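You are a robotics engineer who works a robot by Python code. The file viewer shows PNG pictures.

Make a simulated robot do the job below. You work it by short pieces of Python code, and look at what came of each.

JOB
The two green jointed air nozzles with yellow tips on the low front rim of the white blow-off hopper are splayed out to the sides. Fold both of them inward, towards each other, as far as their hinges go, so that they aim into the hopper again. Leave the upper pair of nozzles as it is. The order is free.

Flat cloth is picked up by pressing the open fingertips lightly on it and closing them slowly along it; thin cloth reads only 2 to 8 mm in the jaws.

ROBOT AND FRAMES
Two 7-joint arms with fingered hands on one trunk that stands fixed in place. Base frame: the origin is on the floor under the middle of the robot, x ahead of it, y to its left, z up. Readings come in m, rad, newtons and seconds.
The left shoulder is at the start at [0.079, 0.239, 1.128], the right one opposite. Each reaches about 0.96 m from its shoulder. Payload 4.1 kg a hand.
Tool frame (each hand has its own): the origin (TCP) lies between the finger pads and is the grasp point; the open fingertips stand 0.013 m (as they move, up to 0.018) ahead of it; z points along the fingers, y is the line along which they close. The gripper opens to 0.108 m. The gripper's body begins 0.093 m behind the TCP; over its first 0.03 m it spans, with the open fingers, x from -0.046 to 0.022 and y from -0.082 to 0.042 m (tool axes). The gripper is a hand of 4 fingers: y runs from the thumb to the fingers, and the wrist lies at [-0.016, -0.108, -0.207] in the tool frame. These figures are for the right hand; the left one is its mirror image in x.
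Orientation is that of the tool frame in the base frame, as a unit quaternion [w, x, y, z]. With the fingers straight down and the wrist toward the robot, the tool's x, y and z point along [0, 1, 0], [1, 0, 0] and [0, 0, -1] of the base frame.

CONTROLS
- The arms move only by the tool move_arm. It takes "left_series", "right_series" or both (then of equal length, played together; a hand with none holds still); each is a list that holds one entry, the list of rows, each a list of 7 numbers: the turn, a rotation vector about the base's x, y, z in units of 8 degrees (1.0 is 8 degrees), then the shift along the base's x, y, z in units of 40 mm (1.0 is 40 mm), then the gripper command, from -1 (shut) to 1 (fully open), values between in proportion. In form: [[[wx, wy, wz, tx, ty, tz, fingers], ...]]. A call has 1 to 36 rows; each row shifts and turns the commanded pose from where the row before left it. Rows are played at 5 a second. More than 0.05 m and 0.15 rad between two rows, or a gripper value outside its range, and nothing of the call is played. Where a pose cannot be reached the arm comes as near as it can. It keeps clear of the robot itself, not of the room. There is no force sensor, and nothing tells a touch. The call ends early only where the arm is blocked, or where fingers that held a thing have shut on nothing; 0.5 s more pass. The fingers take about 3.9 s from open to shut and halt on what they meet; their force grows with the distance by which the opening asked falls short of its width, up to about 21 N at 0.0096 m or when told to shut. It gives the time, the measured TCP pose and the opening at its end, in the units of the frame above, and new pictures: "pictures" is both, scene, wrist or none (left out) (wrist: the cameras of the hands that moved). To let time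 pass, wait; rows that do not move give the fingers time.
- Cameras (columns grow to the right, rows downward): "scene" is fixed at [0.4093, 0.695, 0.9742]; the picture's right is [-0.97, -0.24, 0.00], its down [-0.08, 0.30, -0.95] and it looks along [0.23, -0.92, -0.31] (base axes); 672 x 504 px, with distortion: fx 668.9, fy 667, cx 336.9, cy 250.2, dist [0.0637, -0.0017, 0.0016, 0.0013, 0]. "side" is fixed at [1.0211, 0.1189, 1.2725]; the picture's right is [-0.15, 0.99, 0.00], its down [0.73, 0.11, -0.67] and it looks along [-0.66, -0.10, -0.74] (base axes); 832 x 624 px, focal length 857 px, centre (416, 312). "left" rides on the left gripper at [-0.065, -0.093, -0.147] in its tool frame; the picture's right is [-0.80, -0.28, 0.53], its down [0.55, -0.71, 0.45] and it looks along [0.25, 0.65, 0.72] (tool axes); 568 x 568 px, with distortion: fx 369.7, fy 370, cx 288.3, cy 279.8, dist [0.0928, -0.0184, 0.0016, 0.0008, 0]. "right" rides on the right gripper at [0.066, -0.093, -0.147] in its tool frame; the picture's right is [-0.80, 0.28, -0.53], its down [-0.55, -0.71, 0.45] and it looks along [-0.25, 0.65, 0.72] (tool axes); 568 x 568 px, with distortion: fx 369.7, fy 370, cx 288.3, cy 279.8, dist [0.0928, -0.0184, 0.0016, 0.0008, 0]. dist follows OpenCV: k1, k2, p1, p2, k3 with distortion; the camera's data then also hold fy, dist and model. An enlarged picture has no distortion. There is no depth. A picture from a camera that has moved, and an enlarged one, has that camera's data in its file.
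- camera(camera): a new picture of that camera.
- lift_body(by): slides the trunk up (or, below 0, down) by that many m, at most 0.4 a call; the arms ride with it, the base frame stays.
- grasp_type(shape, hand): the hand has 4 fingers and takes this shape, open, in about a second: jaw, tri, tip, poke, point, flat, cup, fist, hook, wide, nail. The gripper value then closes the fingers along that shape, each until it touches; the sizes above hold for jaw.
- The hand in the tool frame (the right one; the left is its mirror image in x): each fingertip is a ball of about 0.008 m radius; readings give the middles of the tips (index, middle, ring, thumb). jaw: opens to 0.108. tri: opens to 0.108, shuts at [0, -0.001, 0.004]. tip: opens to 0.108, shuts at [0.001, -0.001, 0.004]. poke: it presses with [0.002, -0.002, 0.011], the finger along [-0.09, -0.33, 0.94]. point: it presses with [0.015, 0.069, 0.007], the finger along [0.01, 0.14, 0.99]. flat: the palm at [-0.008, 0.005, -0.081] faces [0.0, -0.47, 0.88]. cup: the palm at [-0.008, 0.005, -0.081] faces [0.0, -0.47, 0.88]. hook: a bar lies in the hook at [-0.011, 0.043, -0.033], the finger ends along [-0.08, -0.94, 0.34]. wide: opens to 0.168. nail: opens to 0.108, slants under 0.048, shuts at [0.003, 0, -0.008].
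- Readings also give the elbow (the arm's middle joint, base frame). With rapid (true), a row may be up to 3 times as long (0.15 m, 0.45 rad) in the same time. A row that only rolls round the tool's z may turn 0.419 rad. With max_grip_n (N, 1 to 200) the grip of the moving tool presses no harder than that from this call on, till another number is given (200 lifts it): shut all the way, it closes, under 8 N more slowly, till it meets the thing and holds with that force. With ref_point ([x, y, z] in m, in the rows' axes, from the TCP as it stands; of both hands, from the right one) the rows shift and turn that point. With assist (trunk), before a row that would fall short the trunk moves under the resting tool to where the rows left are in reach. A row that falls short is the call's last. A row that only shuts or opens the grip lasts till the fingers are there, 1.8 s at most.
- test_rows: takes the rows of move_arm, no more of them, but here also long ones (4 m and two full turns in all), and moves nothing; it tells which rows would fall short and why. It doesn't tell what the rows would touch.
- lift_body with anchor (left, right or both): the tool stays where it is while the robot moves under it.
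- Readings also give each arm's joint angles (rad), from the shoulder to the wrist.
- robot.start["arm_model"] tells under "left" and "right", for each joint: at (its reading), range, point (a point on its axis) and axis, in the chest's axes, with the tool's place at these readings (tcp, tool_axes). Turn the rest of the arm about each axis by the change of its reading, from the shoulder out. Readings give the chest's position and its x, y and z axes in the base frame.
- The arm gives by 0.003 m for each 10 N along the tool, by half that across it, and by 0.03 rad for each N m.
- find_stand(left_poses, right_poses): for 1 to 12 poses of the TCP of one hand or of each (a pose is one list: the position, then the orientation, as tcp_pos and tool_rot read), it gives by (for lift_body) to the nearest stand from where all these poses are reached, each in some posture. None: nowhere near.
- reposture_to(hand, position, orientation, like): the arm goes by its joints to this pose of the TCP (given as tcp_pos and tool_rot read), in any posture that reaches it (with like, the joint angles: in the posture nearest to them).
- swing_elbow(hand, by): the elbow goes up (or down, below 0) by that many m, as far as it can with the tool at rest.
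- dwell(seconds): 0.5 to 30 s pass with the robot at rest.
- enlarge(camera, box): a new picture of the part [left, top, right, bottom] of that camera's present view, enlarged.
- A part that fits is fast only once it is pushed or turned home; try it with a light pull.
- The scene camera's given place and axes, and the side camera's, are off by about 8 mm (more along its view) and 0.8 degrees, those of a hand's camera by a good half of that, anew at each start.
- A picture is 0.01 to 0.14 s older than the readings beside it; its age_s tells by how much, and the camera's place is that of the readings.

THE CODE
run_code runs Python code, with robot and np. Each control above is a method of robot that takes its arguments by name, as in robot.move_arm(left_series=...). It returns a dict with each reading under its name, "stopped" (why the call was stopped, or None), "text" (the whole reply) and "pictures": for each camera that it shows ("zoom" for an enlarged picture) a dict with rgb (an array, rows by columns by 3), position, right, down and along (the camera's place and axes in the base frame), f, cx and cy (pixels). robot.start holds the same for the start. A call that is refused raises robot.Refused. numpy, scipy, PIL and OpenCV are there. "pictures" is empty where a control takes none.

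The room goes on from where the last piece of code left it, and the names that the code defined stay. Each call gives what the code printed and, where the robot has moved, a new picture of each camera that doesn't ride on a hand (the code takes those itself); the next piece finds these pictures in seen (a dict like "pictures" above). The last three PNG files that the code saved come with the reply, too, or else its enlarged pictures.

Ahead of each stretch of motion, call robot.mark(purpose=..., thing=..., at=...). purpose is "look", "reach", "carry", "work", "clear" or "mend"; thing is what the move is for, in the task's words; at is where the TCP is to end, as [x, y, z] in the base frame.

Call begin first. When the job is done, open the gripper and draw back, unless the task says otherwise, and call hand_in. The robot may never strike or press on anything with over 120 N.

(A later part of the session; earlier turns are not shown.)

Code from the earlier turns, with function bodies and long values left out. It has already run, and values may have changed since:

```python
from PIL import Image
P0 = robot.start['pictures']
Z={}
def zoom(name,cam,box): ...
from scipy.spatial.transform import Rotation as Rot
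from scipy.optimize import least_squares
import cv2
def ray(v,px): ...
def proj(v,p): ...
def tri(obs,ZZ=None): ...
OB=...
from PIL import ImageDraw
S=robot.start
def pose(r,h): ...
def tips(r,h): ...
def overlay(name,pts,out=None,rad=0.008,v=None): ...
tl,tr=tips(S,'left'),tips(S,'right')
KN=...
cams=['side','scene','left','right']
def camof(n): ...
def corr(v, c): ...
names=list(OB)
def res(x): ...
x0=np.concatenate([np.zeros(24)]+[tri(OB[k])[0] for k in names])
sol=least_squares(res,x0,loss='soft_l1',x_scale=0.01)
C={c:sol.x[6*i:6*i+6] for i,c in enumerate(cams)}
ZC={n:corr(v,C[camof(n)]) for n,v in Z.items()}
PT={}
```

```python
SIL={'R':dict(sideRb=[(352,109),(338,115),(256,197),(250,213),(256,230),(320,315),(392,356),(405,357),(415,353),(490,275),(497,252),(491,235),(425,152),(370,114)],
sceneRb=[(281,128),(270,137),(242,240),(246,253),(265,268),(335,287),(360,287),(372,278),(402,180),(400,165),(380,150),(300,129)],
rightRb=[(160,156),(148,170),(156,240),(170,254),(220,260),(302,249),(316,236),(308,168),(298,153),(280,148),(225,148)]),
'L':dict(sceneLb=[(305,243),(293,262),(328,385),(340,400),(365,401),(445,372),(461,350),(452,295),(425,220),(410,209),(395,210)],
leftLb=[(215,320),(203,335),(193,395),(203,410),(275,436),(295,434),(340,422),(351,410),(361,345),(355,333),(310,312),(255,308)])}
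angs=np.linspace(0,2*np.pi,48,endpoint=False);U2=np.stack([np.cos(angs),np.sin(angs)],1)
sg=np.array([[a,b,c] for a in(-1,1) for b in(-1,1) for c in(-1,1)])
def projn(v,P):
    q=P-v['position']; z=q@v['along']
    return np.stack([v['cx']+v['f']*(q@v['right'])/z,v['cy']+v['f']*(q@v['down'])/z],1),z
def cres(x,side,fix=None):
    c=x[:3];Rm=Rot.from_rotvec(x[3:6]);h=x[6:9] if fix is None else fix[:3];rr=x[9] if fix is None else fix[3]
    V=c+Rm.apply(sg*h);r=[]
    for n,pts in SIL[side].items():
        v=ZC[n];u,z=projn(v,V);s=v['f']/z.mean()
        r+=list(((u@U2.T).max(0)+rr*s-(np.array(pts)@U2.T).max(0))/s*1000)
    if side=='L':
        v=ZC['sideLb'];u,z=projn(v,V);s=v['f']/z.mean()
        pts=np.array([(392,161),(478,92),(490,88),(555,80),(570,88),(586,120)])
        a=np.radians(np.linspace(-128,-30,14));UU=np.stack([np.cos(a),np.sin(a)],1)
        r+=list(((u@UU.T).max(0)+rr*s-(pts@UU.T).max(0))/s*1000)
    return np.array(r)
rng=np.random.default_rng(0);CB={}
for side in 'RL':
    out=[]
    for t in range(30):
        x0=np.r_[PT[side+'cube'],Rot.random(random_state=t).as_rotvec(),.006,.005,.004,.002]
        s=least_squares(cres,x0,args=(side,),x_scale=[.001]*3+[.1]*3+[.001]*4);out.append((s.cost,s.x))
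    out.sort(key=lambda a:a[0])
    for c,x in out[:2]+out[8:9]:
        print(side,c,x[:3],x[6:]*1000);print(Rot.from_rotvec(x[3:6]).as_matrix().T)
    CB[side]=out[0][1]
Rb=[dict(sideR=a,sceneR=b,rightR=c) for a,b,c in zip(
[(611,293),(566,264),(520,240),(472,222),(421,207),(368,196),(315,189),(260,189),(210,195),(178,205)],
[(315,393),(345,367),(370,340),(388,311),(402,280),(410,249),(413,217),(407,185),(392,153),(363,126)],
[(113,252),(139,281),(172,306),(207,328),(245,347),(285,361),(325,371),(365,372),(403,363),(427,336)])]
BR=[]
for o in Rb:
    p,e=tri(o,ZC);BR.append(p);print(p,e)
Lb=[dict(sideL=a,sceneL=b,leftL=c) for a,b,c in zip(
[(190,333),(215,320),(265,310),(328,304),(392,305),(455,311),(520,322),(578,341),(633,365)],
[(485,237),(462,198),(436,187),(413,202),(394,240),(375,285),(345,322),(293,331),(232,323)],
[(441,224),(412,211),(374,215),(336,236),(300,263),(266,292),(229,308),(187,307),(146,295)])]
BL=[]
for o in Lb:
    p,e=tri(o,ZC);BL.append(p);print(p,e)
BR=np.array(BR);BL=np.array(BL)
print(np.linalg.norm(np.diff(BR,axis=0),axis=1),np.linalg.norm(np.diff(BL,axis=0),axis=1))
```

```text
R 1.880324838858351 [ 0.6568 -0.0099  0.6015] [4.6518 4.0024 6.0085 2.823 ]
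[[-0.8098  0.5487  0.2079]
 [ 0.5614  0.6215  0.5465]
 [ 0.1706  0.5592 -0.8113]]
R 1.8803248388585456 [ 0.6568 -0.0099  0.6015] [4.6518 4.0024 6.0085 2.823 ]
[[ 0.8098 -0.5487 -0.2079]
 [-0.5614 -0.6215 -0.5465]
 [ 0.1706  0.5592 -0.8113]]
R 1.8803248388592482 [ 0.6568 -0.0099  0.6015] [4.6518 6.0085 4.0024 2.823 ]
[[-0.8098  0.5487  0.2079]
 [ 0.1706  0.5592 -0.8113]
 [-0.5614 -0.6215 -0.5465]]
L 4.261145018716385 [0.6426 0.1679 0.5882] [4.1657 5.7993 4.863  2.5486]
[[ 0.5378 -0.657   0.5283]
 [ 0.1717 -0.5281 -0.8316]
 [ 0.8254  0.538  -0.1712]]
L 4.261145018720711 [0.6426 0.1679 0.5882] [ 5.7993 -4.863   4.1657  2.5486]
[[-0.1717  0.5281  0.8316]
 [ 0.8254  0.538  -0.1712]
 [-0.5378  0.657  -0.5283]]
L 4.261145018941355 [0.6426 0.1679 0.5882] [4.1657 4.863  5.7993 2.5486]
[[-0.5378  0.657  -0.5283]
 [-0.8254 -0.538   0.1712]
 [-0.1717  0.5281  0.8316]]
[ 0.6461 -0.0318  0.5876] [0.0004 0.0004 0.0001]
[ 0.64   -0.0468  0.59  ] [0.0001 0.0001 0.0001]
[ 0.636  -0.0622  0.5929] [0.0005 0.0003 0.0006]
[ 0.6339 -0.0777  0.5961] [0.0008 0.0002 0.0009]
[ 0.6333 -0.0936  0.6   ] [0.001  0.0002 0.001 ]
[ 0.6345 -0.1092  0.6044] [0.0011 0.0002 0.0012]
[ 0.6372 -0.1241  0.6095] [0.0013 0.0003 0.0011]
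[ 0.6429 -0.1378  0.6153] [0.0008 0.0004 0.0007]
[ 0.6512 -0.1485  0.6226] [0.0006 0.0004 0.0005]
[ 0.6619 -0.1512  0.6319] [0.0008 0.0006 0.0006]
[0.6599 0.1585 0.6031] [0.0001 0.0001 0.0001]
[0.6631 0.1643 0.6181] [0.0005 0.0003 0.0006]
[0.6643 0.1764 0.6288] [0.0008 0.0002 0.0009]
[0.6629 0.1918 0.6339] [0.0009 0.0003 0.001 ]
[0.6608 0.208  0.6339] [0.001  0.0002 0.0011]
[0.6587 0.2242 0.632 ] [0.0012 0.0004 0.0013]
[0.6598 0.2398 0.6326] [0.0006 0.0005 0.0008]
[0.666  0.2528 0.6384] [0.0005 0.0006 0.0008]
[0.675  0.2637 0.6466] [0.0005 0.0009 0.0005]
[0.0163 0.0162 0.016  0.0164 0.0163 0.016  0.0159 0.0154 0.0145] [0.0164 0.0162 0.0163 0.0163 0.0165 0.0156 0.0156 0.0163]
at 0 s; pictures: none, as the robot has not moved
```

```python
for c in cams: ZC[c]=corr(P0[c],C[c])
print('left box top',tri(dict(side=(753,524),left=(208,142),scene=(20,183)),ZC))
print('left cream',tri(dict(side=(777,514),left=(194,137)),ZC))
print('right cab bottom',tri(dict(right=(163,491),scene=(402,486)),ZC))
print('right cab hole',tri(dict(right=(360,212),scene=(337,233)),ZC))
n=np.array([-1,0,1])/np.sqrt(2);u=np.array([1,0,1])/np.sqrt(2);yv=np.array([0,1.,0])
def hexc(a,b):
    m=(a+b)/2;e=b-a;e-=n*(e@n);w=np.cross(n,e)*np.sqrt(3)/2
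    return m+w if w@u<0 else m-w
H={}
for s in 'RL':
    c1=hexc(PT[s+'h1'],PT[s+'h2']);c2=hexc(PT[s+'h3'],PT[s+'h4']);print(c1,c2)
    c=(c1+c2)/2;H[s]=c-n*((c-c2)@n+0.001)
print(H)
def rim(p,s): q=np.atleast_2d(p)-H[s]; return np.stack([q@u,q@yv,q@n],1)
for s,B in (('R',BR),('L',BL)):
    q=rim(np.vstack([B,PT[s+'neck'],PT[s+'mouth'],PT[s+'cube'],PT[s+'seam']]),s)
    print(np.c_[q,np.hypot(q[:,0],q[:,1]),np.degrees(np.arctan2(q[:,1],q[:,0]))])
ims=[]
for nm,s in (('rightRb','R'),('leftLb','L'),('sceneRb','R')):
    overlay(nm,[H[s]+n*t for t in np.arange(0,0.031,0.005)],out='o'+nm,rad=0.0005,v=ZC[nm])
```

```text
left box top (array([0.7818, 0.2559, 0.8719]), array([0.001 , 0.0022, 0.0015]))
left cream (array([0.7823, 0.2628, 0.8843]), array([0.0001, 0.0001]))
right cab bottom (array([ 0.5639, -0.305 ,  0.1942]), array([0.0095, 0.0095]))
right cab hole (array([ 0.6807, -0.193 ,  0.762 ]), array([0.0701, 0.0701]))
[ 0.6603 -0.0117  0.5797] [ 0.6688 -0.0115  0.5715]
[0.6582 0.155  0.5782] [0.6664 0.1549 0.5701]
{'R': array([ 0.6694, -0.0116,  0.5707]), 'L': array([0.6671, 0.155 , 0.5694])}
[[  -0.0045   -0.0202    0.0284    0.0207 -102.6777]
 [  -0.0071   -0.0351    0.0344    0.0358 -101.4434]
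 [  -0.0079   -0.0506    0.0393    0.0512  -98.9274]
 [  -0.0071   -0.0661    0.043     0.0665  -96.1645]
 [  -0.0048   -0.0819    0.0463    0.0821  -93.384 ]
 [  -0.0009   -0.0976    0.0485    0.0976  -90.5035]
 [   0.0046   -0.1125    0.0502    0.1126  -87.6494]
 [   0.0128   -0.1261    0.0503    0.1268  -84.2141]
 [   0.0237   -0.1369    0.0496    0.139   -80.1632]
 [   0.038    -0.1396    0.0486    0.1446  -74.7835]
 [   0.0479   -0.136     0.0481    0.1442  -70.613 ]
 [   0.0757   -0.1424    0.0392    0.1613  -62.02  ]
 [   0.0127    0.0017    0.0307    0.0128    7.5773]
 [   0.0362   -0.1134   -0.0014    0.1191  -72.3239]]
[[  0.0187   0.0035   0.0289   0.0191  10.6921]
 [  0.0317   0.0094   0.0372   0.033   16.4628]
 [  0.0401   0.0214   0.044    0.0454  28.1176]
 [  0.0427   0.0368   0.0486   0.0564  40.774 ]
 [  0.0412   0.0531   0.05     0.0672  52.178 ]
 [  0.0384   0.0693   0.0502   0.0792  60.9997]
 [  0.0396   0.0848   0.0499   0.0936  64.9894]
 [  0.048    0.0979   0.0495   0.109   63.8551]
 [  0.0602   0.1087   0.049    0.1243  61.0305]
 [  0.0684   0.1158   0.0492   0.1345  59.4115]
 [  0.0964   0.1215   0.0404   0.1551  51.5637]
 [ -0.0042   0.013    0.0308   0.0136 107.7033]
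 [  0.0406   0.0918  -0.0017   0.1004  66.1484]]
at 0 s; pictures: orightRb.png, oleftLb.png, osceneRb.png
```

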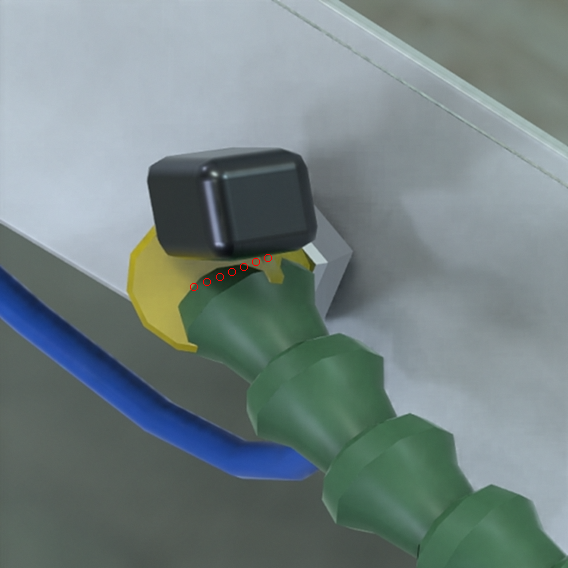

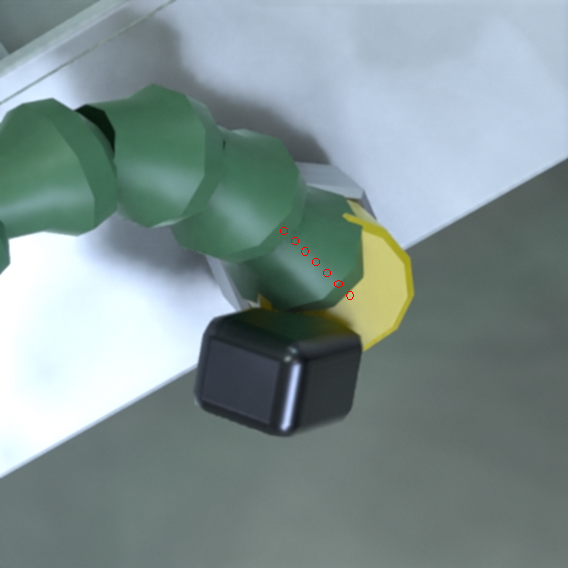

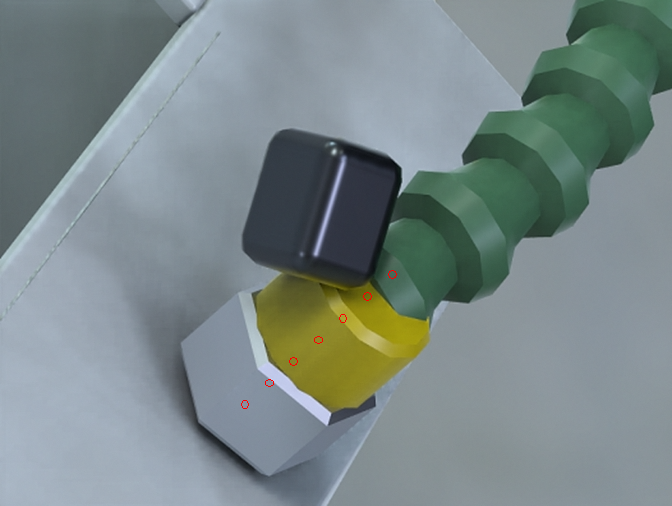

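```python
Rdown=Rot.from_matrix(np.array([[0,1,0],[1,0,0],[0,0,-1.]]).T)
Rw=Rot.from_rotvec([0,np.radians(-24),0])*Rdown
def arc(s,r,a,h): a=np.radians(a); return H[s]+r*(np.cos(a)*u+np.sin(a)*yv)+h*n
def mkrows(p,Rr,path,g=1.0):
    rows=[]
    for p2,R2 in path:
        rows.append([float(a) for a in np.r_[(R2*Rr.inv()).as_rotvec()/np.radians(8),(p2-p)/0.04,g]]);p,Rr=p2,R2
    return rows
tipR=np.array([0.015,0.068,-0.001])
goal=arc('R',0.111,-104,0.042)-Rw.apply(tipR)
print(goal)
p,Rr=pose(S,'right')
path=[(goal,Rw)]+[(arc('R',0.111,a,0.042)-Rw.apply(tipR),Rw) for a in range(-95,-10,10)]
print(robot.test_rows(right_series=[mkrows(p,Rr,path)])['text'])
robot.mark(purpose='reach',thing='right green air nozzle on the low front rim',at=[float(a) for a in goal])
r=robot.grasp_type(shape='point',hand='right');print(r['text'])
zoom('sceneP','scene',[340,0,540,150])
zoom('sideP','side',[0,0,340,255])
```

```text
[ 0.559  -0.1343  0.5529]
every row is in reach
right fingertips at the last pose, as now bent (base frame): [[0.711, -0.046, 0.67], [0.712, -0.065, 0.67], [0.71, -0.083, 0.674], [0.599, -0.062, 0.622]]
time_s: 1.6
left_tcp_pos: [0.5736, 0.2566, 0.8641]
left_tool_rot: [0.0, 0.707, 0.707, -0.001]
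left_gripper_width: 0.1073
left_shape: jaw
left_fingertips: [[-0.0089, 0.0615, 0.0045], [0.0103, 0.0618, 0.0039], [0.0286, 0.0621, 0.001], [0.0078, -0.0618, 0.0021]]
left_joint angles: [0.426, 0.276, -0.131, 2.238, 0.197, -1.962, 0.384]
left_elbow: [0.2664, 0.3252, 0.8033]
right_tcp_pos: [0.5227, -0.1683, 0.8494]
right_tool_rot: [0.001, 0.707, 0.707, -0.001]
right_gripper_width: 0.0
right_shape: point
right_fingertips: [[0.0148, 0.0669, 0.0013], [-0.0109, -0.0082, -0.0549], [-0.027, -0.0116, -0.064], [0.0109, 0.0369, -0.0275]]
right_joint angles: [0.353, -0.093, -0.232, 2.293, -0.225, -2.012, 0.192]
right_elbow: [0.2274, -0.1866, 0.7777]
trunk travel left (down, up): [-0.632, 0.308]
chest position: [0.0039, -0.0001, 1.1249]
chest axes: [[1.0, 0.0, -0.0032], [0.0, 1.0, -0.0006], [0.0032, 0.0006, 1.0]]
sceneP (506, 672, 3) {'position': array([0.4093, 0.695 , 0.9742]), 'right': array([-0.97  , -0.2431,  0.    ]), 'down': array([-0.0758,  0.3024, -0.9502]), 'along': array([ 0.231 , -0.9217, -0.3117]), 'f': 2263.9, 'cx': -10.1, 'cy': 843.3, 'age_s': 0.093}
sideP (624, 832, 3) {'position': array([1.0211, 0.1189, 1.2725]), 'right': array([-0.1506,  0.9886,  0.    ]), 'down': array([ 0.7347,  0.112 , -0.6691]), 'along': array([-0.6614, -0.1008, -0.7432]), 'f': 2097.7, 'cx': 1018.0, 'cy': 763.5, 'age_s': 0.075}
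at 2 s; pictures: scene, side, sceneP.png, sideP.png
```

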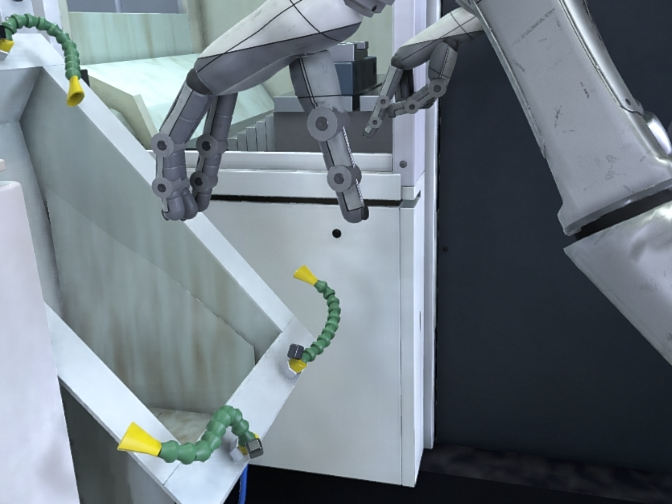

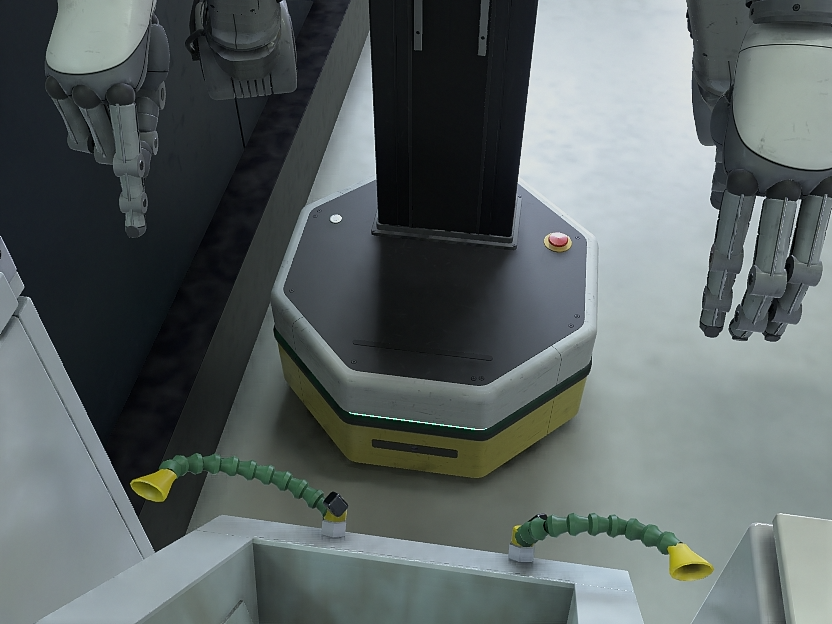

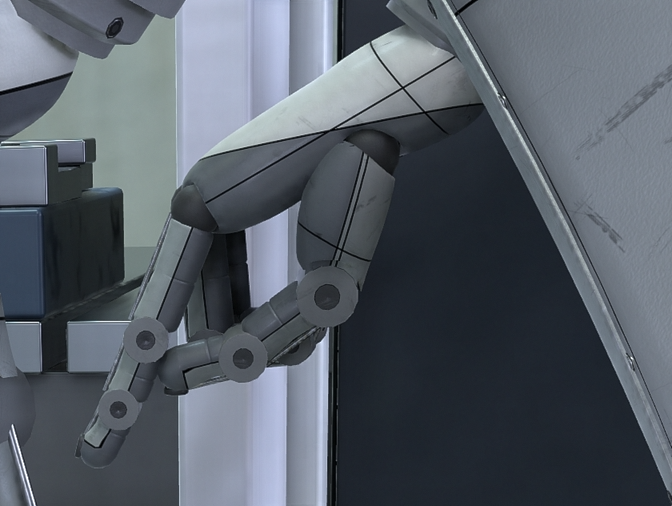

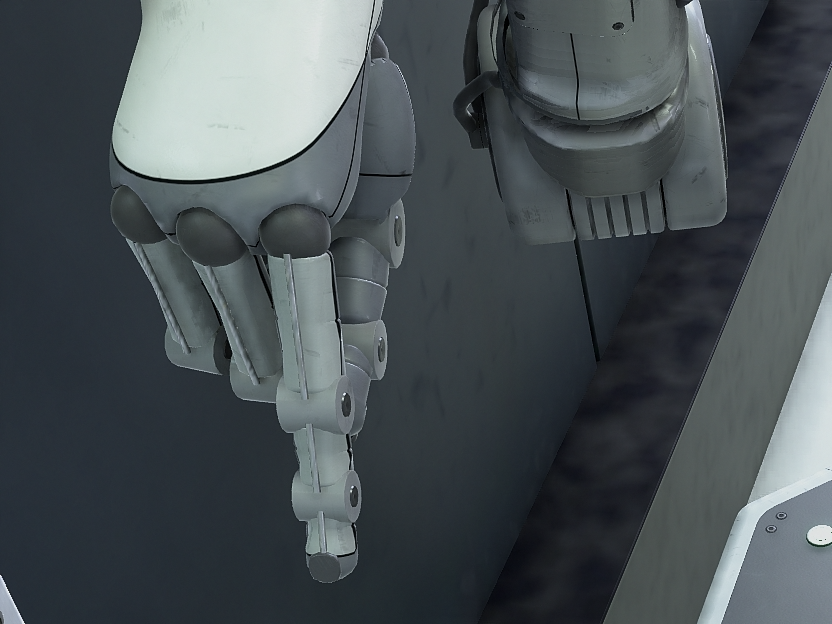

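```python
TIP={'right':np.array([0.0148,0.0669,0.0013]),'left':np.array([-0.0148,0.0669,0.0013])}
CMD={'right':pose(r,'right'),'left':pose(r,'left')}
from scipy.spatial.transform import Slerp
def bez(P,t):
    P=[np.array(p) for p in P]
    while len(P)>1: P=[a*(1-t)+b*t for a,b in zip(P,P[1:])]
    return P[0]
def curve(h,ctrl,R1,N):
    p,R0=CMD[h];P=[p+R0.apply(TIP[h])]+list(ctrl)
    ts=np.linspace(0,1,200);Q=np.array([bez(P,t) for t in ts]);sl=np.r_[0,np.cumsum(np.linalg.norm(np.diff(Q,axis=0),axis=1))];sl/=sl[-1]
    S_=Slerp([0,1],Rot.concatenate([R0,R1]));out=[]
    for k in range(1,N+1):
        x=k/N;e=x*x*(3-2*x);Rk=S_(min(1,e*1.1))
        out.append((bez(P,np.interp(e,sl,ts))-Rk.apply(TIP[h]),Rk))
    return out
def report(r,h):
    s='R' if h=='right' else 'L'
    p,Rr=pose(r,h);q=rim(tips(r,h)[0],s)[0]
    qc=rim(CMD[h][0]+CMD[h][1].apply(TIP[h]),s)[0]
    print('stopped',r['stopped'],'t',r['time_s'],'tcp err mm',(p-CMD[h][0])*1000,'rot err deg',np.degrees((Rr*CMD[h][1].inv()).as_rotvec()))
    print('index defl mm',(np.array(r[h+'_fingertips'][0])-TIP[h])*1000)
    for nm,q in (('meas',q),('cmd',qc)): print(nm,'r %.4f ang %.2f h %.4f'%(np.hypot(q[0],q[1]),np.degrees(np.arctan2(q[1],q[0])),q[2]))
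def go(h,path,**kw):
    rows=mkrows(*CMD[h],path)
    r=robot.move_arm(**{h+'_series':[rows]},**kw);CMD[h]=path[-1];report(r,h);return r
g=arc('R',0.111,-104,0.042)
path=curve('right',[g+n*0.07+np.array([0,0,0.02]),g],Rw,14)
print(np.abs(np.array(mkrows(*CMD['right'],path))).max(0))
t=robot.test_rows(right_series=[mkrows(*CMD['right'],path)])['text'];print(t)
if t.startswith('every'):
    robot.mark(purpose='reach',thing='right green air nozzle on the low front rim',at=[float(a) for a in path[-1][0]])
    r=go('right',path,pictures='wrist');print(r['text'])
    Image.fromarray(r['pictures']['right']['rgb']).save('w.png')
    zoom('sceneA','scene',[200,230,440,410])
    zoom('sideA','side',[110,400,390,610])
```

```text
[0.0023 0.3512 0.0005 0.201  0.1072 0.8054 1.    ]
every row is in reach
right fingertips at the last pose, as now bent (base frame): [[0.621, -0.119, 0.583], [0.529, -0.145, 0.603], [0.523, -0.161, 0.61], [0.582, -0.123, 0.597]]
stopped None t 5.7 tcp err mm [ 1.0214 -1.5714  3.1903] rot err deg [ 0.1922  0.1726 -0.1248]
index defl mm [ 1.4 -3.5  1.4]
meas r 0.1116 ang -104.35 h 0.0433
cmd r 0.1110 ang -104.00 h 0.0420
time_s: 5.7
left_tcp_pos: [0.5736, 0.2563, 0.8641]
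left_tool_rot: [0.0, 0.707, 0.707, -0.001]
left_gripper_width: 0.1073
left_shape: jaw
left_fingertips: [[-0.0089, 0.0615, 0.0045], [0.0103, 0.0618, 0.0039], [0.0286, 0.0621, 0.001], [0.0078, -0.0618, 0.0021]]
left_joint angles: [0.426, 0.276, -0.131, 2.236, 0.197, -1.962, 0.384]
left_elbow: [0.2664, 0.3252, 0.8033]
right_tcp_pos: [0.5601, -0.1357, 0.5586]
right_tool_rot: [0.145, 0.693, 0.691, 0.147]
right_gripper_width: 0.0
right_shape: point
right_fingertips: [[0.0162, 0.0634, 0.0027], [-0.01, -0.0079, -0.0598], [-0.0269, -0.0096, -0.0681], [0.0113, 0.0343, -0.0277]]
right_joint angles: [-0.024, 0.237, -0.653, 1.529, -0.82, -0.656, 1.23]
right_elbow: [0.0845, -0.3119, 0.7486]
right joints allow a turn about the tool's z of: [0.698, -6.109]
trunk travel left (down, up): [-0.632, 0.308]
chest position: [0.0026, 0.0003, 1.1256]
chest axes: [[1.0, 0.0, -0.0028], [0.0, 1.0, -0.0002], [0.0028, 0.0002, 1.0]]
sceneA (506, 672, 3) {'position': array([0.4093, 0.695 , 0.9742]), 'right': array([-0.97  , -0.2431,  0.    ]), 'down': array([-0.0758,  0.3024, -0.9502]), 'along': array([ 0.231 , -0.9217, -0.3117]), 'f': 1876.9, 'cx': 383.3, 'cy': 57.3, 'age_s': 0.06}
sideA (624, 832, 3) {'position': array([1.0211, 0.1189, 1.2725]), 'right': array([-0.1506,  0.9886,  0.    ]), 'down': array([ 0.7347,  0.112 , -0.6691]), 'along': array([-0.6614, -0.1008, -0.7432]), 'f': 2547.1, 'cx': 909.3, 'cy': -261.5, 'age_s': 0.041}
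at 6 s; pictures: scene, side, w.png, sceneA.png, sideA.png
```

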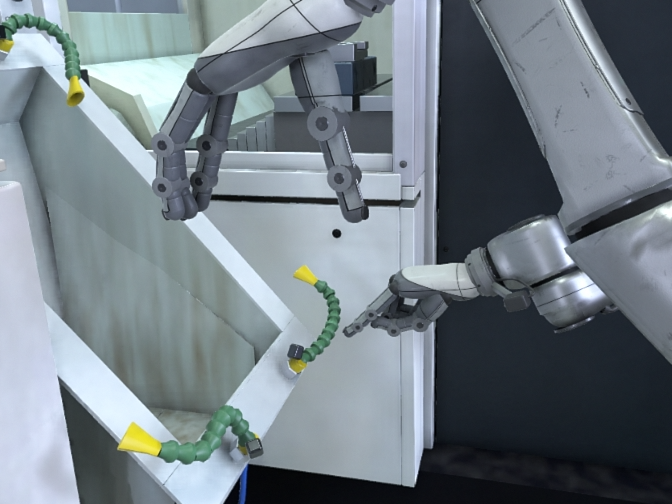

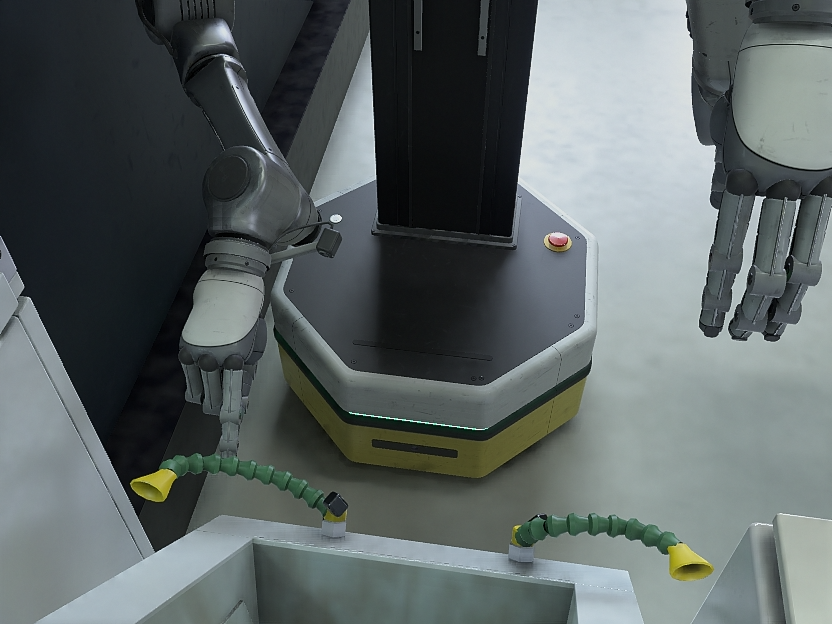

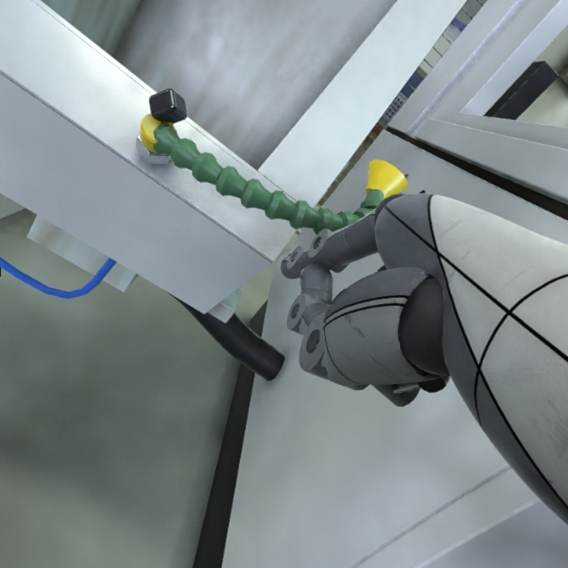

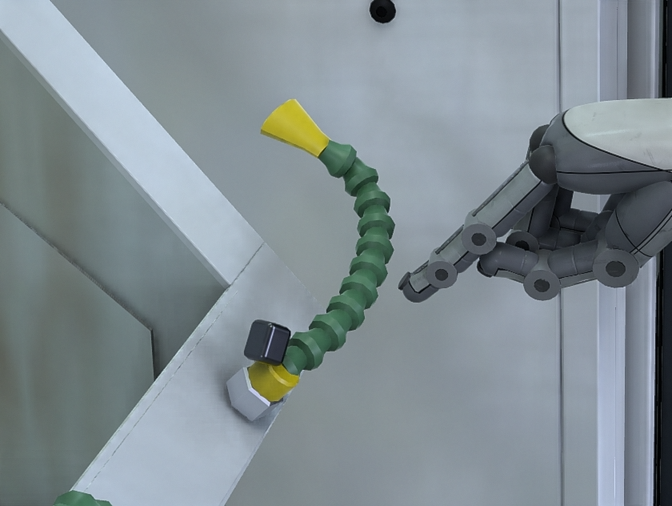

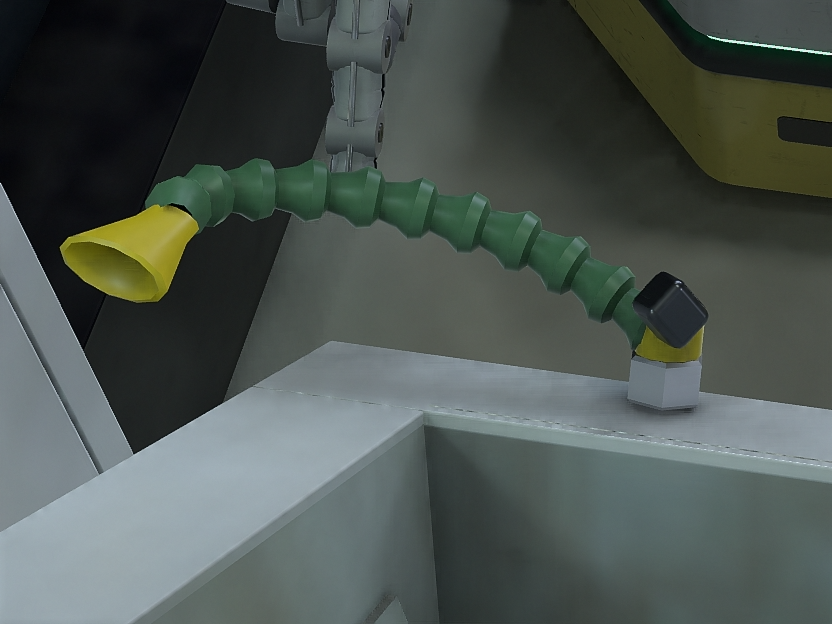

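```python
TIP={'right':np.array([0.0162,0.0634,0.0027]),'left':np.array([-0.0162,0.0634,0.0027])}
SG={'R':1,'L':-1}
def model(s,deg):
    B=np.vstack([BR if s=='R' else BL,PT[s+'neck'],PT[s+'mouth'],PT[s+'cube']])
    return H[s]+Rot.from_rotvec(n*np.radians(deg)*SG[s]).apply(B-H[s])
def gmask(rgb):
    hsv=cv2.cvtColor(rgb,cv2.COLOR_RGB2HSV)
    return ((hsv[...,0]>55)&(hsv[...,0]<88)&(hsv[...,1]>75)&(hsv[...,2]>35)).astype(np.uint8)
def ymask(rgb):
    hsv=cv2.cvtColor(rgb,cv2.COLOR_RGB2HSV)
    return ((hsv[...,0]>20)&(hsv[...,0]<40)&(hsv[...,1]>110)&(hsv[...,2]>50)).astype(np.uint8)
from scipy import ndimage as ndi
def est(s,v,cam='side'):
    v=corr(v,C[cam]);m=gmask(v['rgb']).astype(float)
    m=ndi.gaussian_filter(m,0.005*v['f']/0.75)
    A=np.arange(-10,110,0.1);sc=[]
    for a in A:
        uv=np.array([proj(v,p) for p in model(s,a)[2:-3]]) if 'dist' in v else projn(v,model(s,a)[2:-3])[0]
        sc.append(ndi.map_coordinates(m,uv[:,::-1].T,order=1).mean())
    i=np.argmax(sc);return round(A[i],1),round(sc[i],2)
print(est('R',P0['side']),est('L',P0['side']),est('R',P0['scene'],'scene'),est('L',P0['scene'],'scene'))
def poseR(a,h=0.040,rad=0.111):
    Rk=Rot.from_rotvec(n*np.radians(0.7*(a+104)))*Rw
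    return arc('R',rad,a,h)-Rk.apply(TIP['right']),Rk
path=[poseR(a) for a in np.linspace(-102,-53,15)]
t=robot.test_rows(right_series=[mkrows(*CMD['right'],path+[poseR(-30)])])['text'];print(t)
def look(s,h,r):
    Image.fromarray(r['pictures'][h]['rgb']).save('w.png')
    for nm,cam,box in (('sceneA','scene',[80,230,440,500]),('sideA','side',[130,370,470,624] if s=='R' else [400,370,740,624])):
        v=robot.enlarge(camera=cam,box=box)['pictures']['zoom'];Z[nm]=v
        a=est(s,v,cam);print(cam,'angle',a)
        overlay(nm,model(s,a[0]),rad=0.001,v=corr(v,C[cam]))
if t.startswith('every'):
    robot.mark(purpose='work',thing='right green air nozzle on the low front rim',at=[float(a) for a in path[-1][0]])
    r=go('right',path,pictures='wrist');look('R','right',r)
```

```text
(np.float64(-0.7), np.float64(0.74)) (np.float64(1.8), np.float64(0.8)) (np.float64(0.3), np.float64(0.69)) (np.float64(0.7), np.float64(0.86))
every row is in reach
right fingertips at the last pose, as now bent (base frame): [[0.71, -0.068, 0.668], [0.645, -0.118, 0.723], [0.649, -0.128, 0.738], [0.677, -0.084, 0.691]]
stopped stopped in row 10 (right hand): the arm was blocked; the commanded pose is now the measured one t 8.1 tcp err mm [-37.0656  -5.4954 -36.9428] rot err deg [ 11.547   -0.0351 -11.6746]
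index defl mm [-0.3  5.5 -4.6]
meas r 0.1098 ang -72.65 h 0.0424
cmd r 0.1110 ang -53.00 h 0.0400
scene angle (np.float64(26.0), np.float64(0.71))
side angle (np.float64(23.6), np.float64(0.74))
at 8 s; pictures: scene, side, w.png, sceneA.png, sideA.png
```

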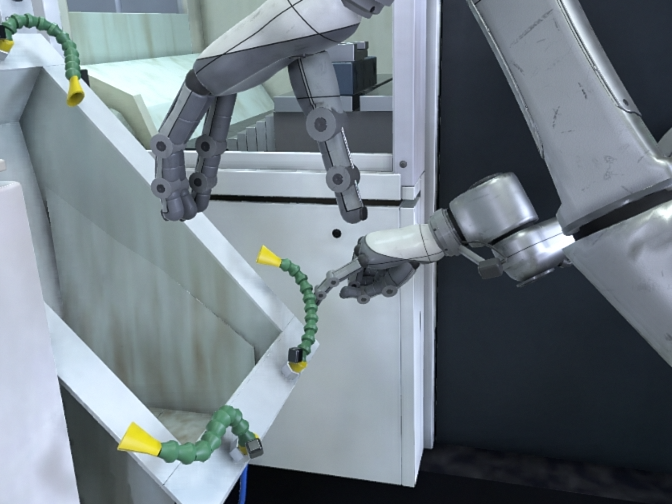

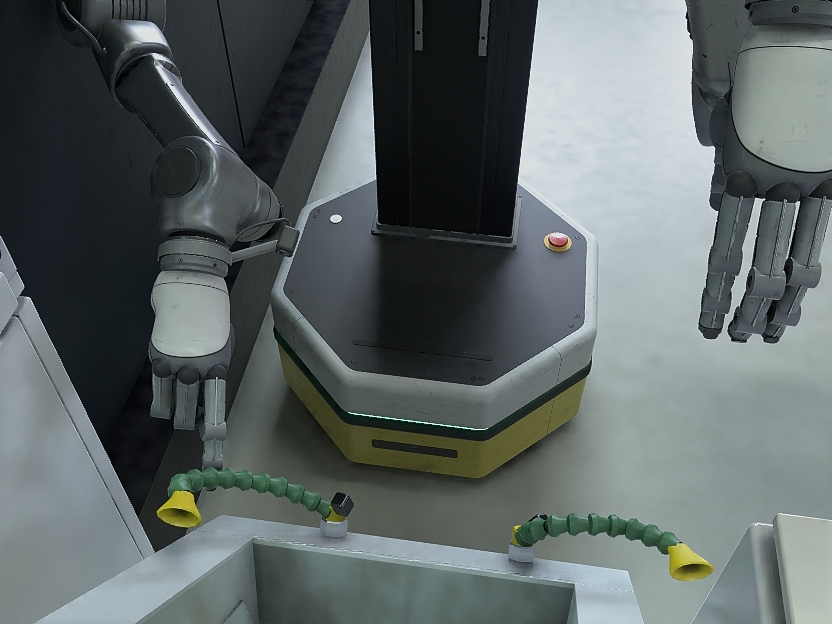

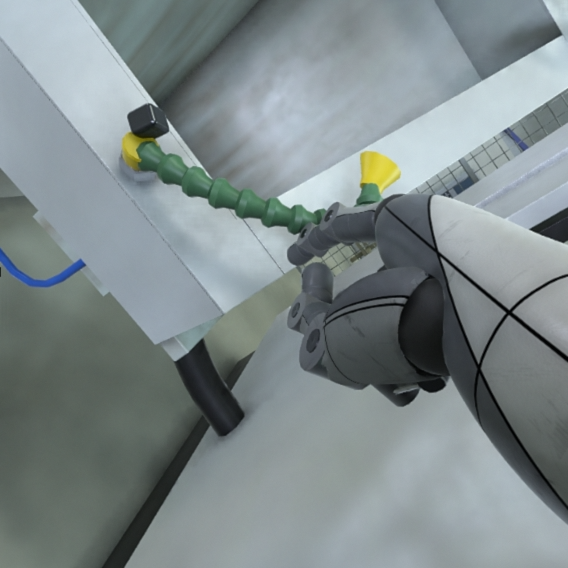

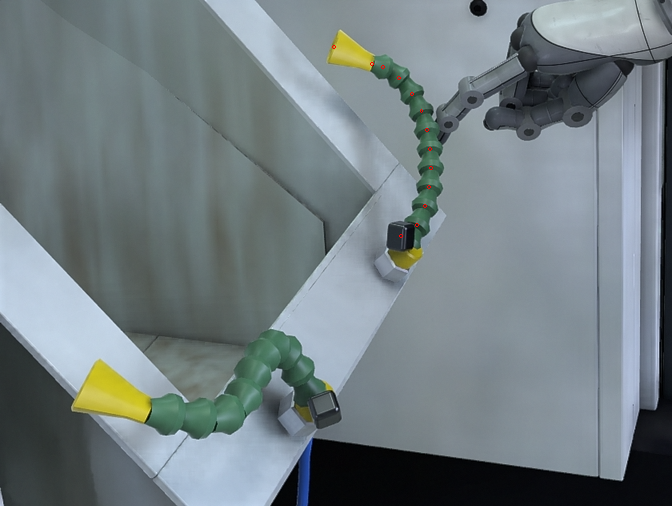

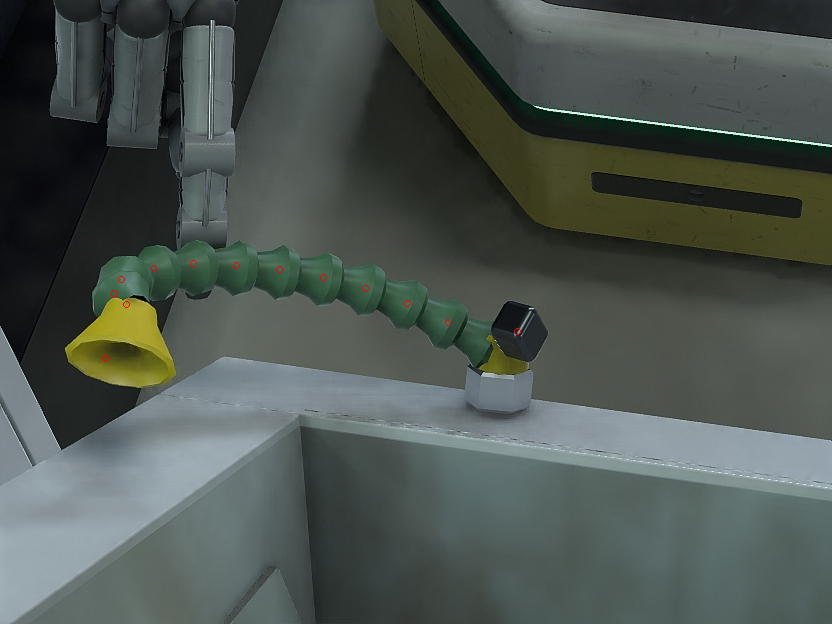

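```python
print(r['text'])
rb=r
r2=robot.camera(camera='right');print(r2['text'])
zoom('sideE','side',[0,0,400,300])
zoom('rightG','right',[230,160,400,330])
zoom('sceneW','scene',[380,300,672,504])
```

```text
time_s: 8.1
left_tcp_pos: [0.5743, 0.2571, 0.8638]
left_tool_rot: [0.0, 0.707, 0.707, -0.001]
left_gripper_width: 0.1073
left_shape: jaw
left_fingertips: [[-0.0089, 0.0615, 0.0045], [0.0103, 0.0618, 0.0039], [0.0286, 0.0621, 0.001], [0.0078, -0.0618, 0.0021]]
left_joint angles: [0.428, 0.276, -0.134, 2.234, 0.195, -1.962, 0.386]
left_elbow: [0.2689, 0.3248, 0.8029]
right_tcp_pos: [0.6067, -0.1529, 0.6004]
right_tool_rot: [0.21, 0.583, 0.781, 0.08]
right_gripper_width: 0.1037
right_shape: point
right_fingertips: [[0.0159, 0.0689, -0.0019], [-0.0108, -0.0076, -0.0612], [-0.0269, -0.0096, -0.0681], [0.011, 0.0336, -0.0289]]
right_joint angles: [0.157, 0.419, -0.785, 1.614, -0.539, -0.735, 0.904]
right_elbow: [0.1553, -0.3701, 0.7728]
right joints allow a turn about the tool's z of: [1.047, -1.92]
trunk travel left (down, up): [-0.632, 0.308]
chest position: [0.0043, 0.0016, 1.126]
chest axes: [[1.0, 0.0003, -0.0031], [-0.0003, 1.0, -0.0019], [0.0031, 0.0019, 1.0]]
stopped in row 10 (right hand): the arm was blocked; the commanded pose is now the measured one
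taken
sideE (624, 832, 3) {'position': array([1.0211, 0.1189, 1.2725]), 'right': array([-0.1506,  0.9886,  0.    ]), 'down': array([ 0.7347,  0.112 , -0.6691]), 'along': array([-0.6614, -0.1008, -0.7432]), 'f': 1783.0, 'cx': 865.3, 'cy': 649.0, 'age_s': 0.034}
rightG (568, 568, 3) {'position': array([ 0.4495, -0.1   ,  0.6836]), 'right': array([ 0.2094, -0.6003,  0.7719]), 'down': array([-0.3024, -0.7904, -0.5328]), 'along': array([ 0.9299, -0.1218, -0.3471]), 'f': 1243.9, 'cx': 195.6, 'cy': 399.5, 'age_s': 0.049}
sceneW (506, 672, 3) {'position': array([0.4093, 0.695 , 0.9742]), 'right': array([-0.97  , -0.2431,  0.    ]), 'down': array([-0.0758,  0.3024, -0.9502]), 'along': array([ 0.231 , -0.9217, -0.3117]), 'f': 1567.9, 'cx': -99.9, 'cy': -88.0, 'age_s': 0.053}
at 8 s; pictures: sideE.png, rightG.png, sceneW.png
```

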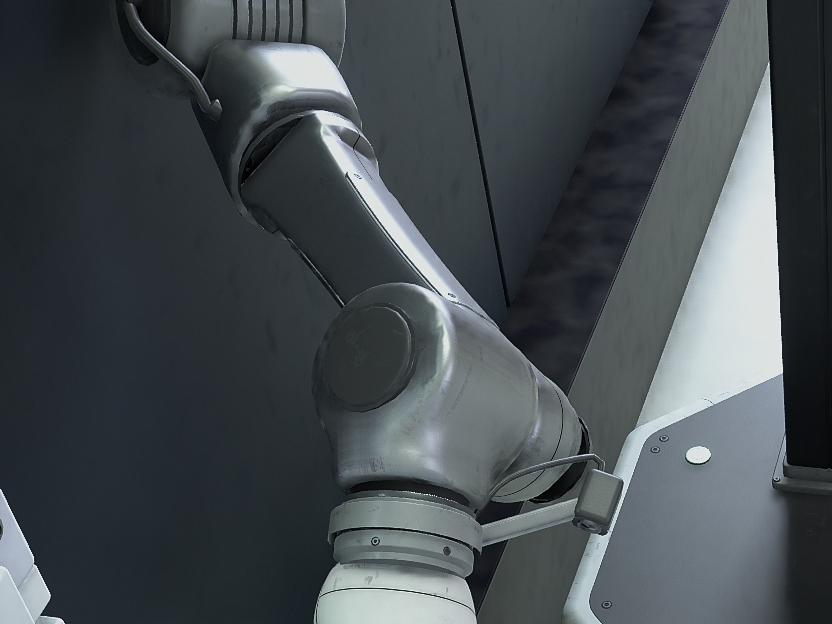

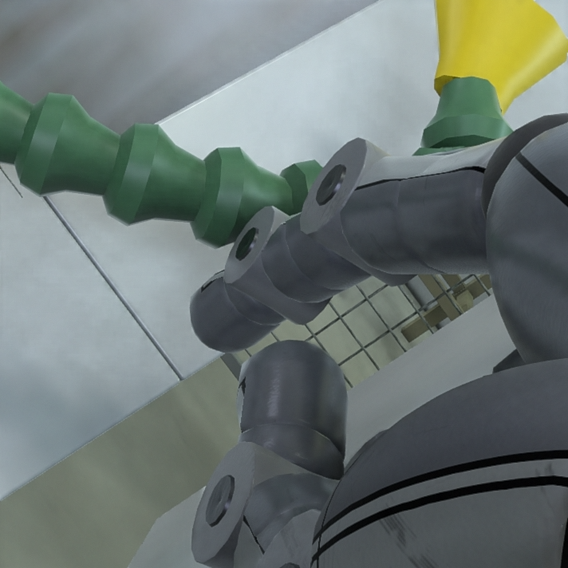

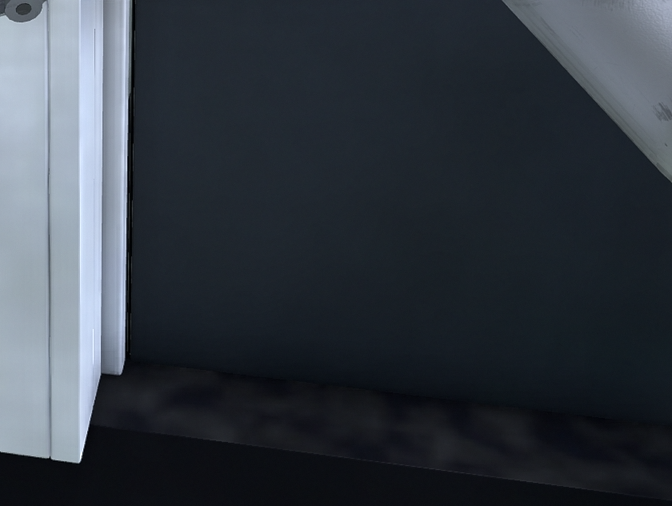

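```python
for k in ('sideE','sceneW'): ZC[k]=corr(Z[k],C[camof(k)])
def line_tri(n1,a,b,n2,pts):
    o,d1=ray(ZC[n1],a);_,d2=ray(ZC[n1],b);N=np.cross(d1,d2)
    for px in pts:
        o2,d=ray(ZC[n2],px);print(o2+d*((o-o2)@N)/(d@N))
line_tri('sideE',(652,0),(508,305),'sceneW',[(135,360),(672,425)])
line_tri('sideE',(729,0),(568,392),'sceneW',[(92,424),(672,499)])
o,d=ray(ZC['sideE'],(112,15))
for z in (0.8,0.77,0.74): print(o+d*(z-o[2])/d[2])
print(proj(ZC['sideE'],np.array(rb['right_elbow'])))
```

```text
[ 0.5258 -0.4526  0.1924]
[ 0.1092 -0.451   0.1948]
[ 0.549  -0.3567  0.1946]
[ 0.1271 -0.3555  0.1981]
[ 0.2175 -0.4044  0.8   ]
[ 0.1662 -0.438   0.77  ]
[ 0.1149 -0.4717  0.74  ]
[234.3695   9.2884]
at 8 s; pictures: none, as the robot has not moved
```

```python
robot.mark(purpose='mend',thing='right elbow, off the wall',at=[float(a) for a in rb['right_tcp_pos']])
r=robot.swing_elbow(hand='right',by=-0.03);print(r['text'])
CMD['right']=pose(r,'right');report(r,'right')
```

```text
time_s: 9.2
left_tcp_pos: [0.5739, 0.2567, 0.8648]
left_tool_rot: [0.0, 0.707, 0.707, -0.001]
left_gripper_width: 0.1073
left_shape: jaw
left_fingertips: [[-0.0089, 0.0615, 0.0045], [0.0103, 0.0618, 0.0039], [0.0286, 0.0621, 0.001], [0.0078, -0.0618, 0.0021]]
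left_joint angles: [0.428, 0.276, -0.131, 2.236, 0.197, -1.963, 0.386]
left_elbow: [0.2676, 0.3243, 0.8019]
right_tcp_pos: [0.6072, -0.153, 0.6005]
right_tool_rot: [0.21, 0.583, 0.781, 0.08]
right_gripper_width: 0.1037
right_shape: point
right_fingertips: [[0.0149, 0.0673, 0.0004], [-0.0108, -0.0076, -0.0612], [-0.0269, -0.0096, -0.0681], [0.011, 0.0336, -0.0289]]
right_joint angles: [0.044, 0.204, -0.539, 1.625, -0.469, -0.656, 0.517]
right_elbow: [0.113, -0.3019, 0.7474]
trunk travel left (down, up): [-0.632, 0.308]
chest position: [0.0042, -0.0002, 1.1246]
chest axes: [[1.0, 0.0, -0.0031], [0.0, 1.0, -0.0001], [0.0031, 0.0001, 1.0]]
stopped None t 9.2 tcp err mm [0. 0. 0.] rot err deg [0. 0. 0.]
index defl mm [-1.3  3.9 -2.3]
meas r 0.1112 ang -73.63 h 0.0405
cmd r 0.1102 ang -75.98 h 0.0398
at 9 s; pictures: scene, side
```

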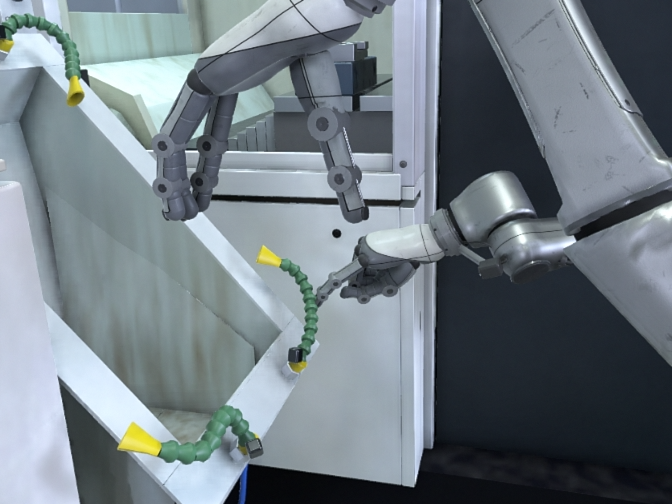

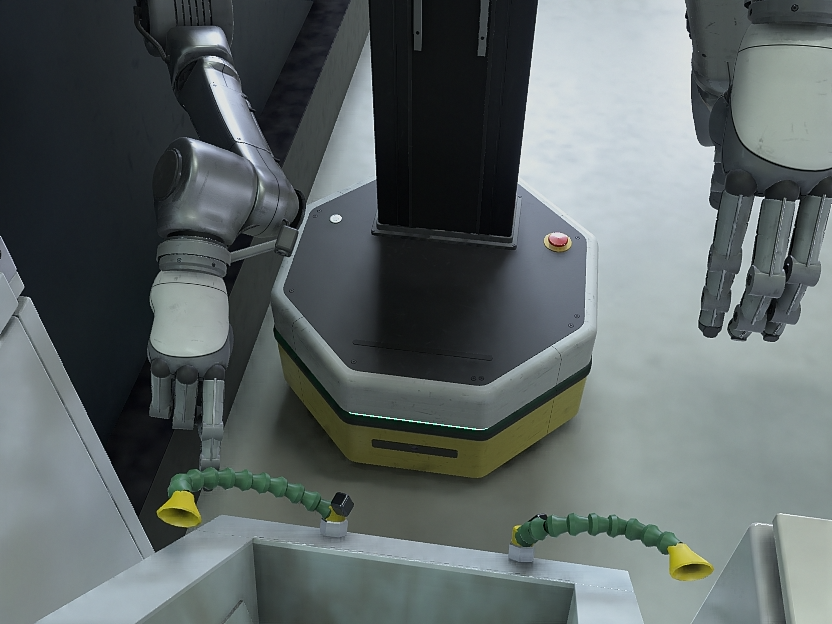

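```python
AM=robot.start['arm_model'];chest=np.array([0.004,0,1.125]);Rc=Rot.from_rotvec([0,0.0031,0])
def fk(h,q):
    m=AM[h];Rr=Rot.identity();t=np.zeros(3);pts=[];ax=[]
    for i in range(7):
        p=np.array(m['point'][i]);a=np.array(m['axis'][i]);a/=np.linalg.norm(a)
        pts.append(chest+Rc.apply(Rr.apply(p)+t));ax.append((Rc*Rr).apply(a))
        Ri=Rot.from_rotvec(a*(q[i]-m['at'][i]));t=t+Rr.apply(p-Ri.apply(p));Rr=Rr*Ri
    P=chest+Rc.apply(Rr.apply(m['tcp'])+t);Rt=Rc*Rr*Rot.from_matrix(np.array(m['tool_axes']).T)
    J=np.array([np.r_[np.cross(a,P-p),a] for p,a in zip(pts,ax)]).T
    return P,Rt,J,np.array(pts)
def sim(h,q,path,sub=6):
    q=np.array(q,float);out=[]
    for p,Rr in path:
        for k in range(sub+2):
            P,Rt,J,pts=fk(h,q);e=np.r_[p-P,(Rr*Rt.inv()).as_rotvec()]
            q+=np.linalg.pinv(J)@e/max(1,sub-k)
        out.append((q.copy(),fk(h,q)[3]))
    return out
print(fk('right',r['right_joint angles'])[0],fk('right',r['right_joint angles'])[3])
q1=[-0.024, 0.237, -0.653, 1.529, -0.82, -0.656, 1.23]
sv=CMD['right'];CMD['right']=pose(S,'right');pa=curve('right',[g+n*0.07+np.array([0,0,0.02]),g],Rw,14);CMD['right']=sv
o=sim('right',S['right_joint angles'],pa);print('approach',o[-1][0],o[-1][1][3],'obs',q1)
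o=sim('right',q1,[poseR(a) for a in np.linspace(-102,-76,8)]);print('sweep',o[-1][0],o[-1][1][3],'obs',rb['right_joint angles'])
print(robot.test_rows(right_series=[mkrows(*CMD['right'],[poseR(-70)])]))
```

```text
[ 0.6055 -0.1525  0.6041] [[ 0.0703 -0.1663  1.1252]
 [ 0.0713 -0.2399  1.1252]
 [ 0.0763 -0.263   1.0128]
 [ 0.1151 -0.3009  0.7484]
 [ 0.2079 -0.251   0.716 ]
 [ 0.4265 -0.1768  0.7531]
 [ 0.474  -0.1717  0.726 ]]
approach [-0.1463 -0.1609 -0.254   1.5338 -0.659  -0.426   0.539 ] [ 0.048  -0.1707  0.748 ] obs [-0.024, 0.237, -0.653, 1.529, -0.82, -0.656, 1.23]
sweep [ 0.1702  0.4318 -0.7986  1.6071 -0.5305 -0.7346  0.9142] [ 0.1606 -0.3766  0.777 ] obs [0.157, 0.419, -0.785, 1.614, -0.539, -0.735, 0.904]
{'stopped': None, 'text': 'every row is in reach\nright fingertips at the last pose, as now bent (base frame): [[0.67, -0.114, 0.631], [0.586, -0.158, 0.666], [0.586, -0.172, 0.676], [0.63, -0.126, 0.646]]', 'every row is in reach': '', 'right fingertips at the last pose, as now bent (base frame)': [[0.67, -0.114, 0.631], [0.586, -0.158, 0.666], [0.586, -0.172, 0.676], [0.63, -0.126, 0.646]], 'pictures': {}}
at 9 s; pictures: scene, side
```

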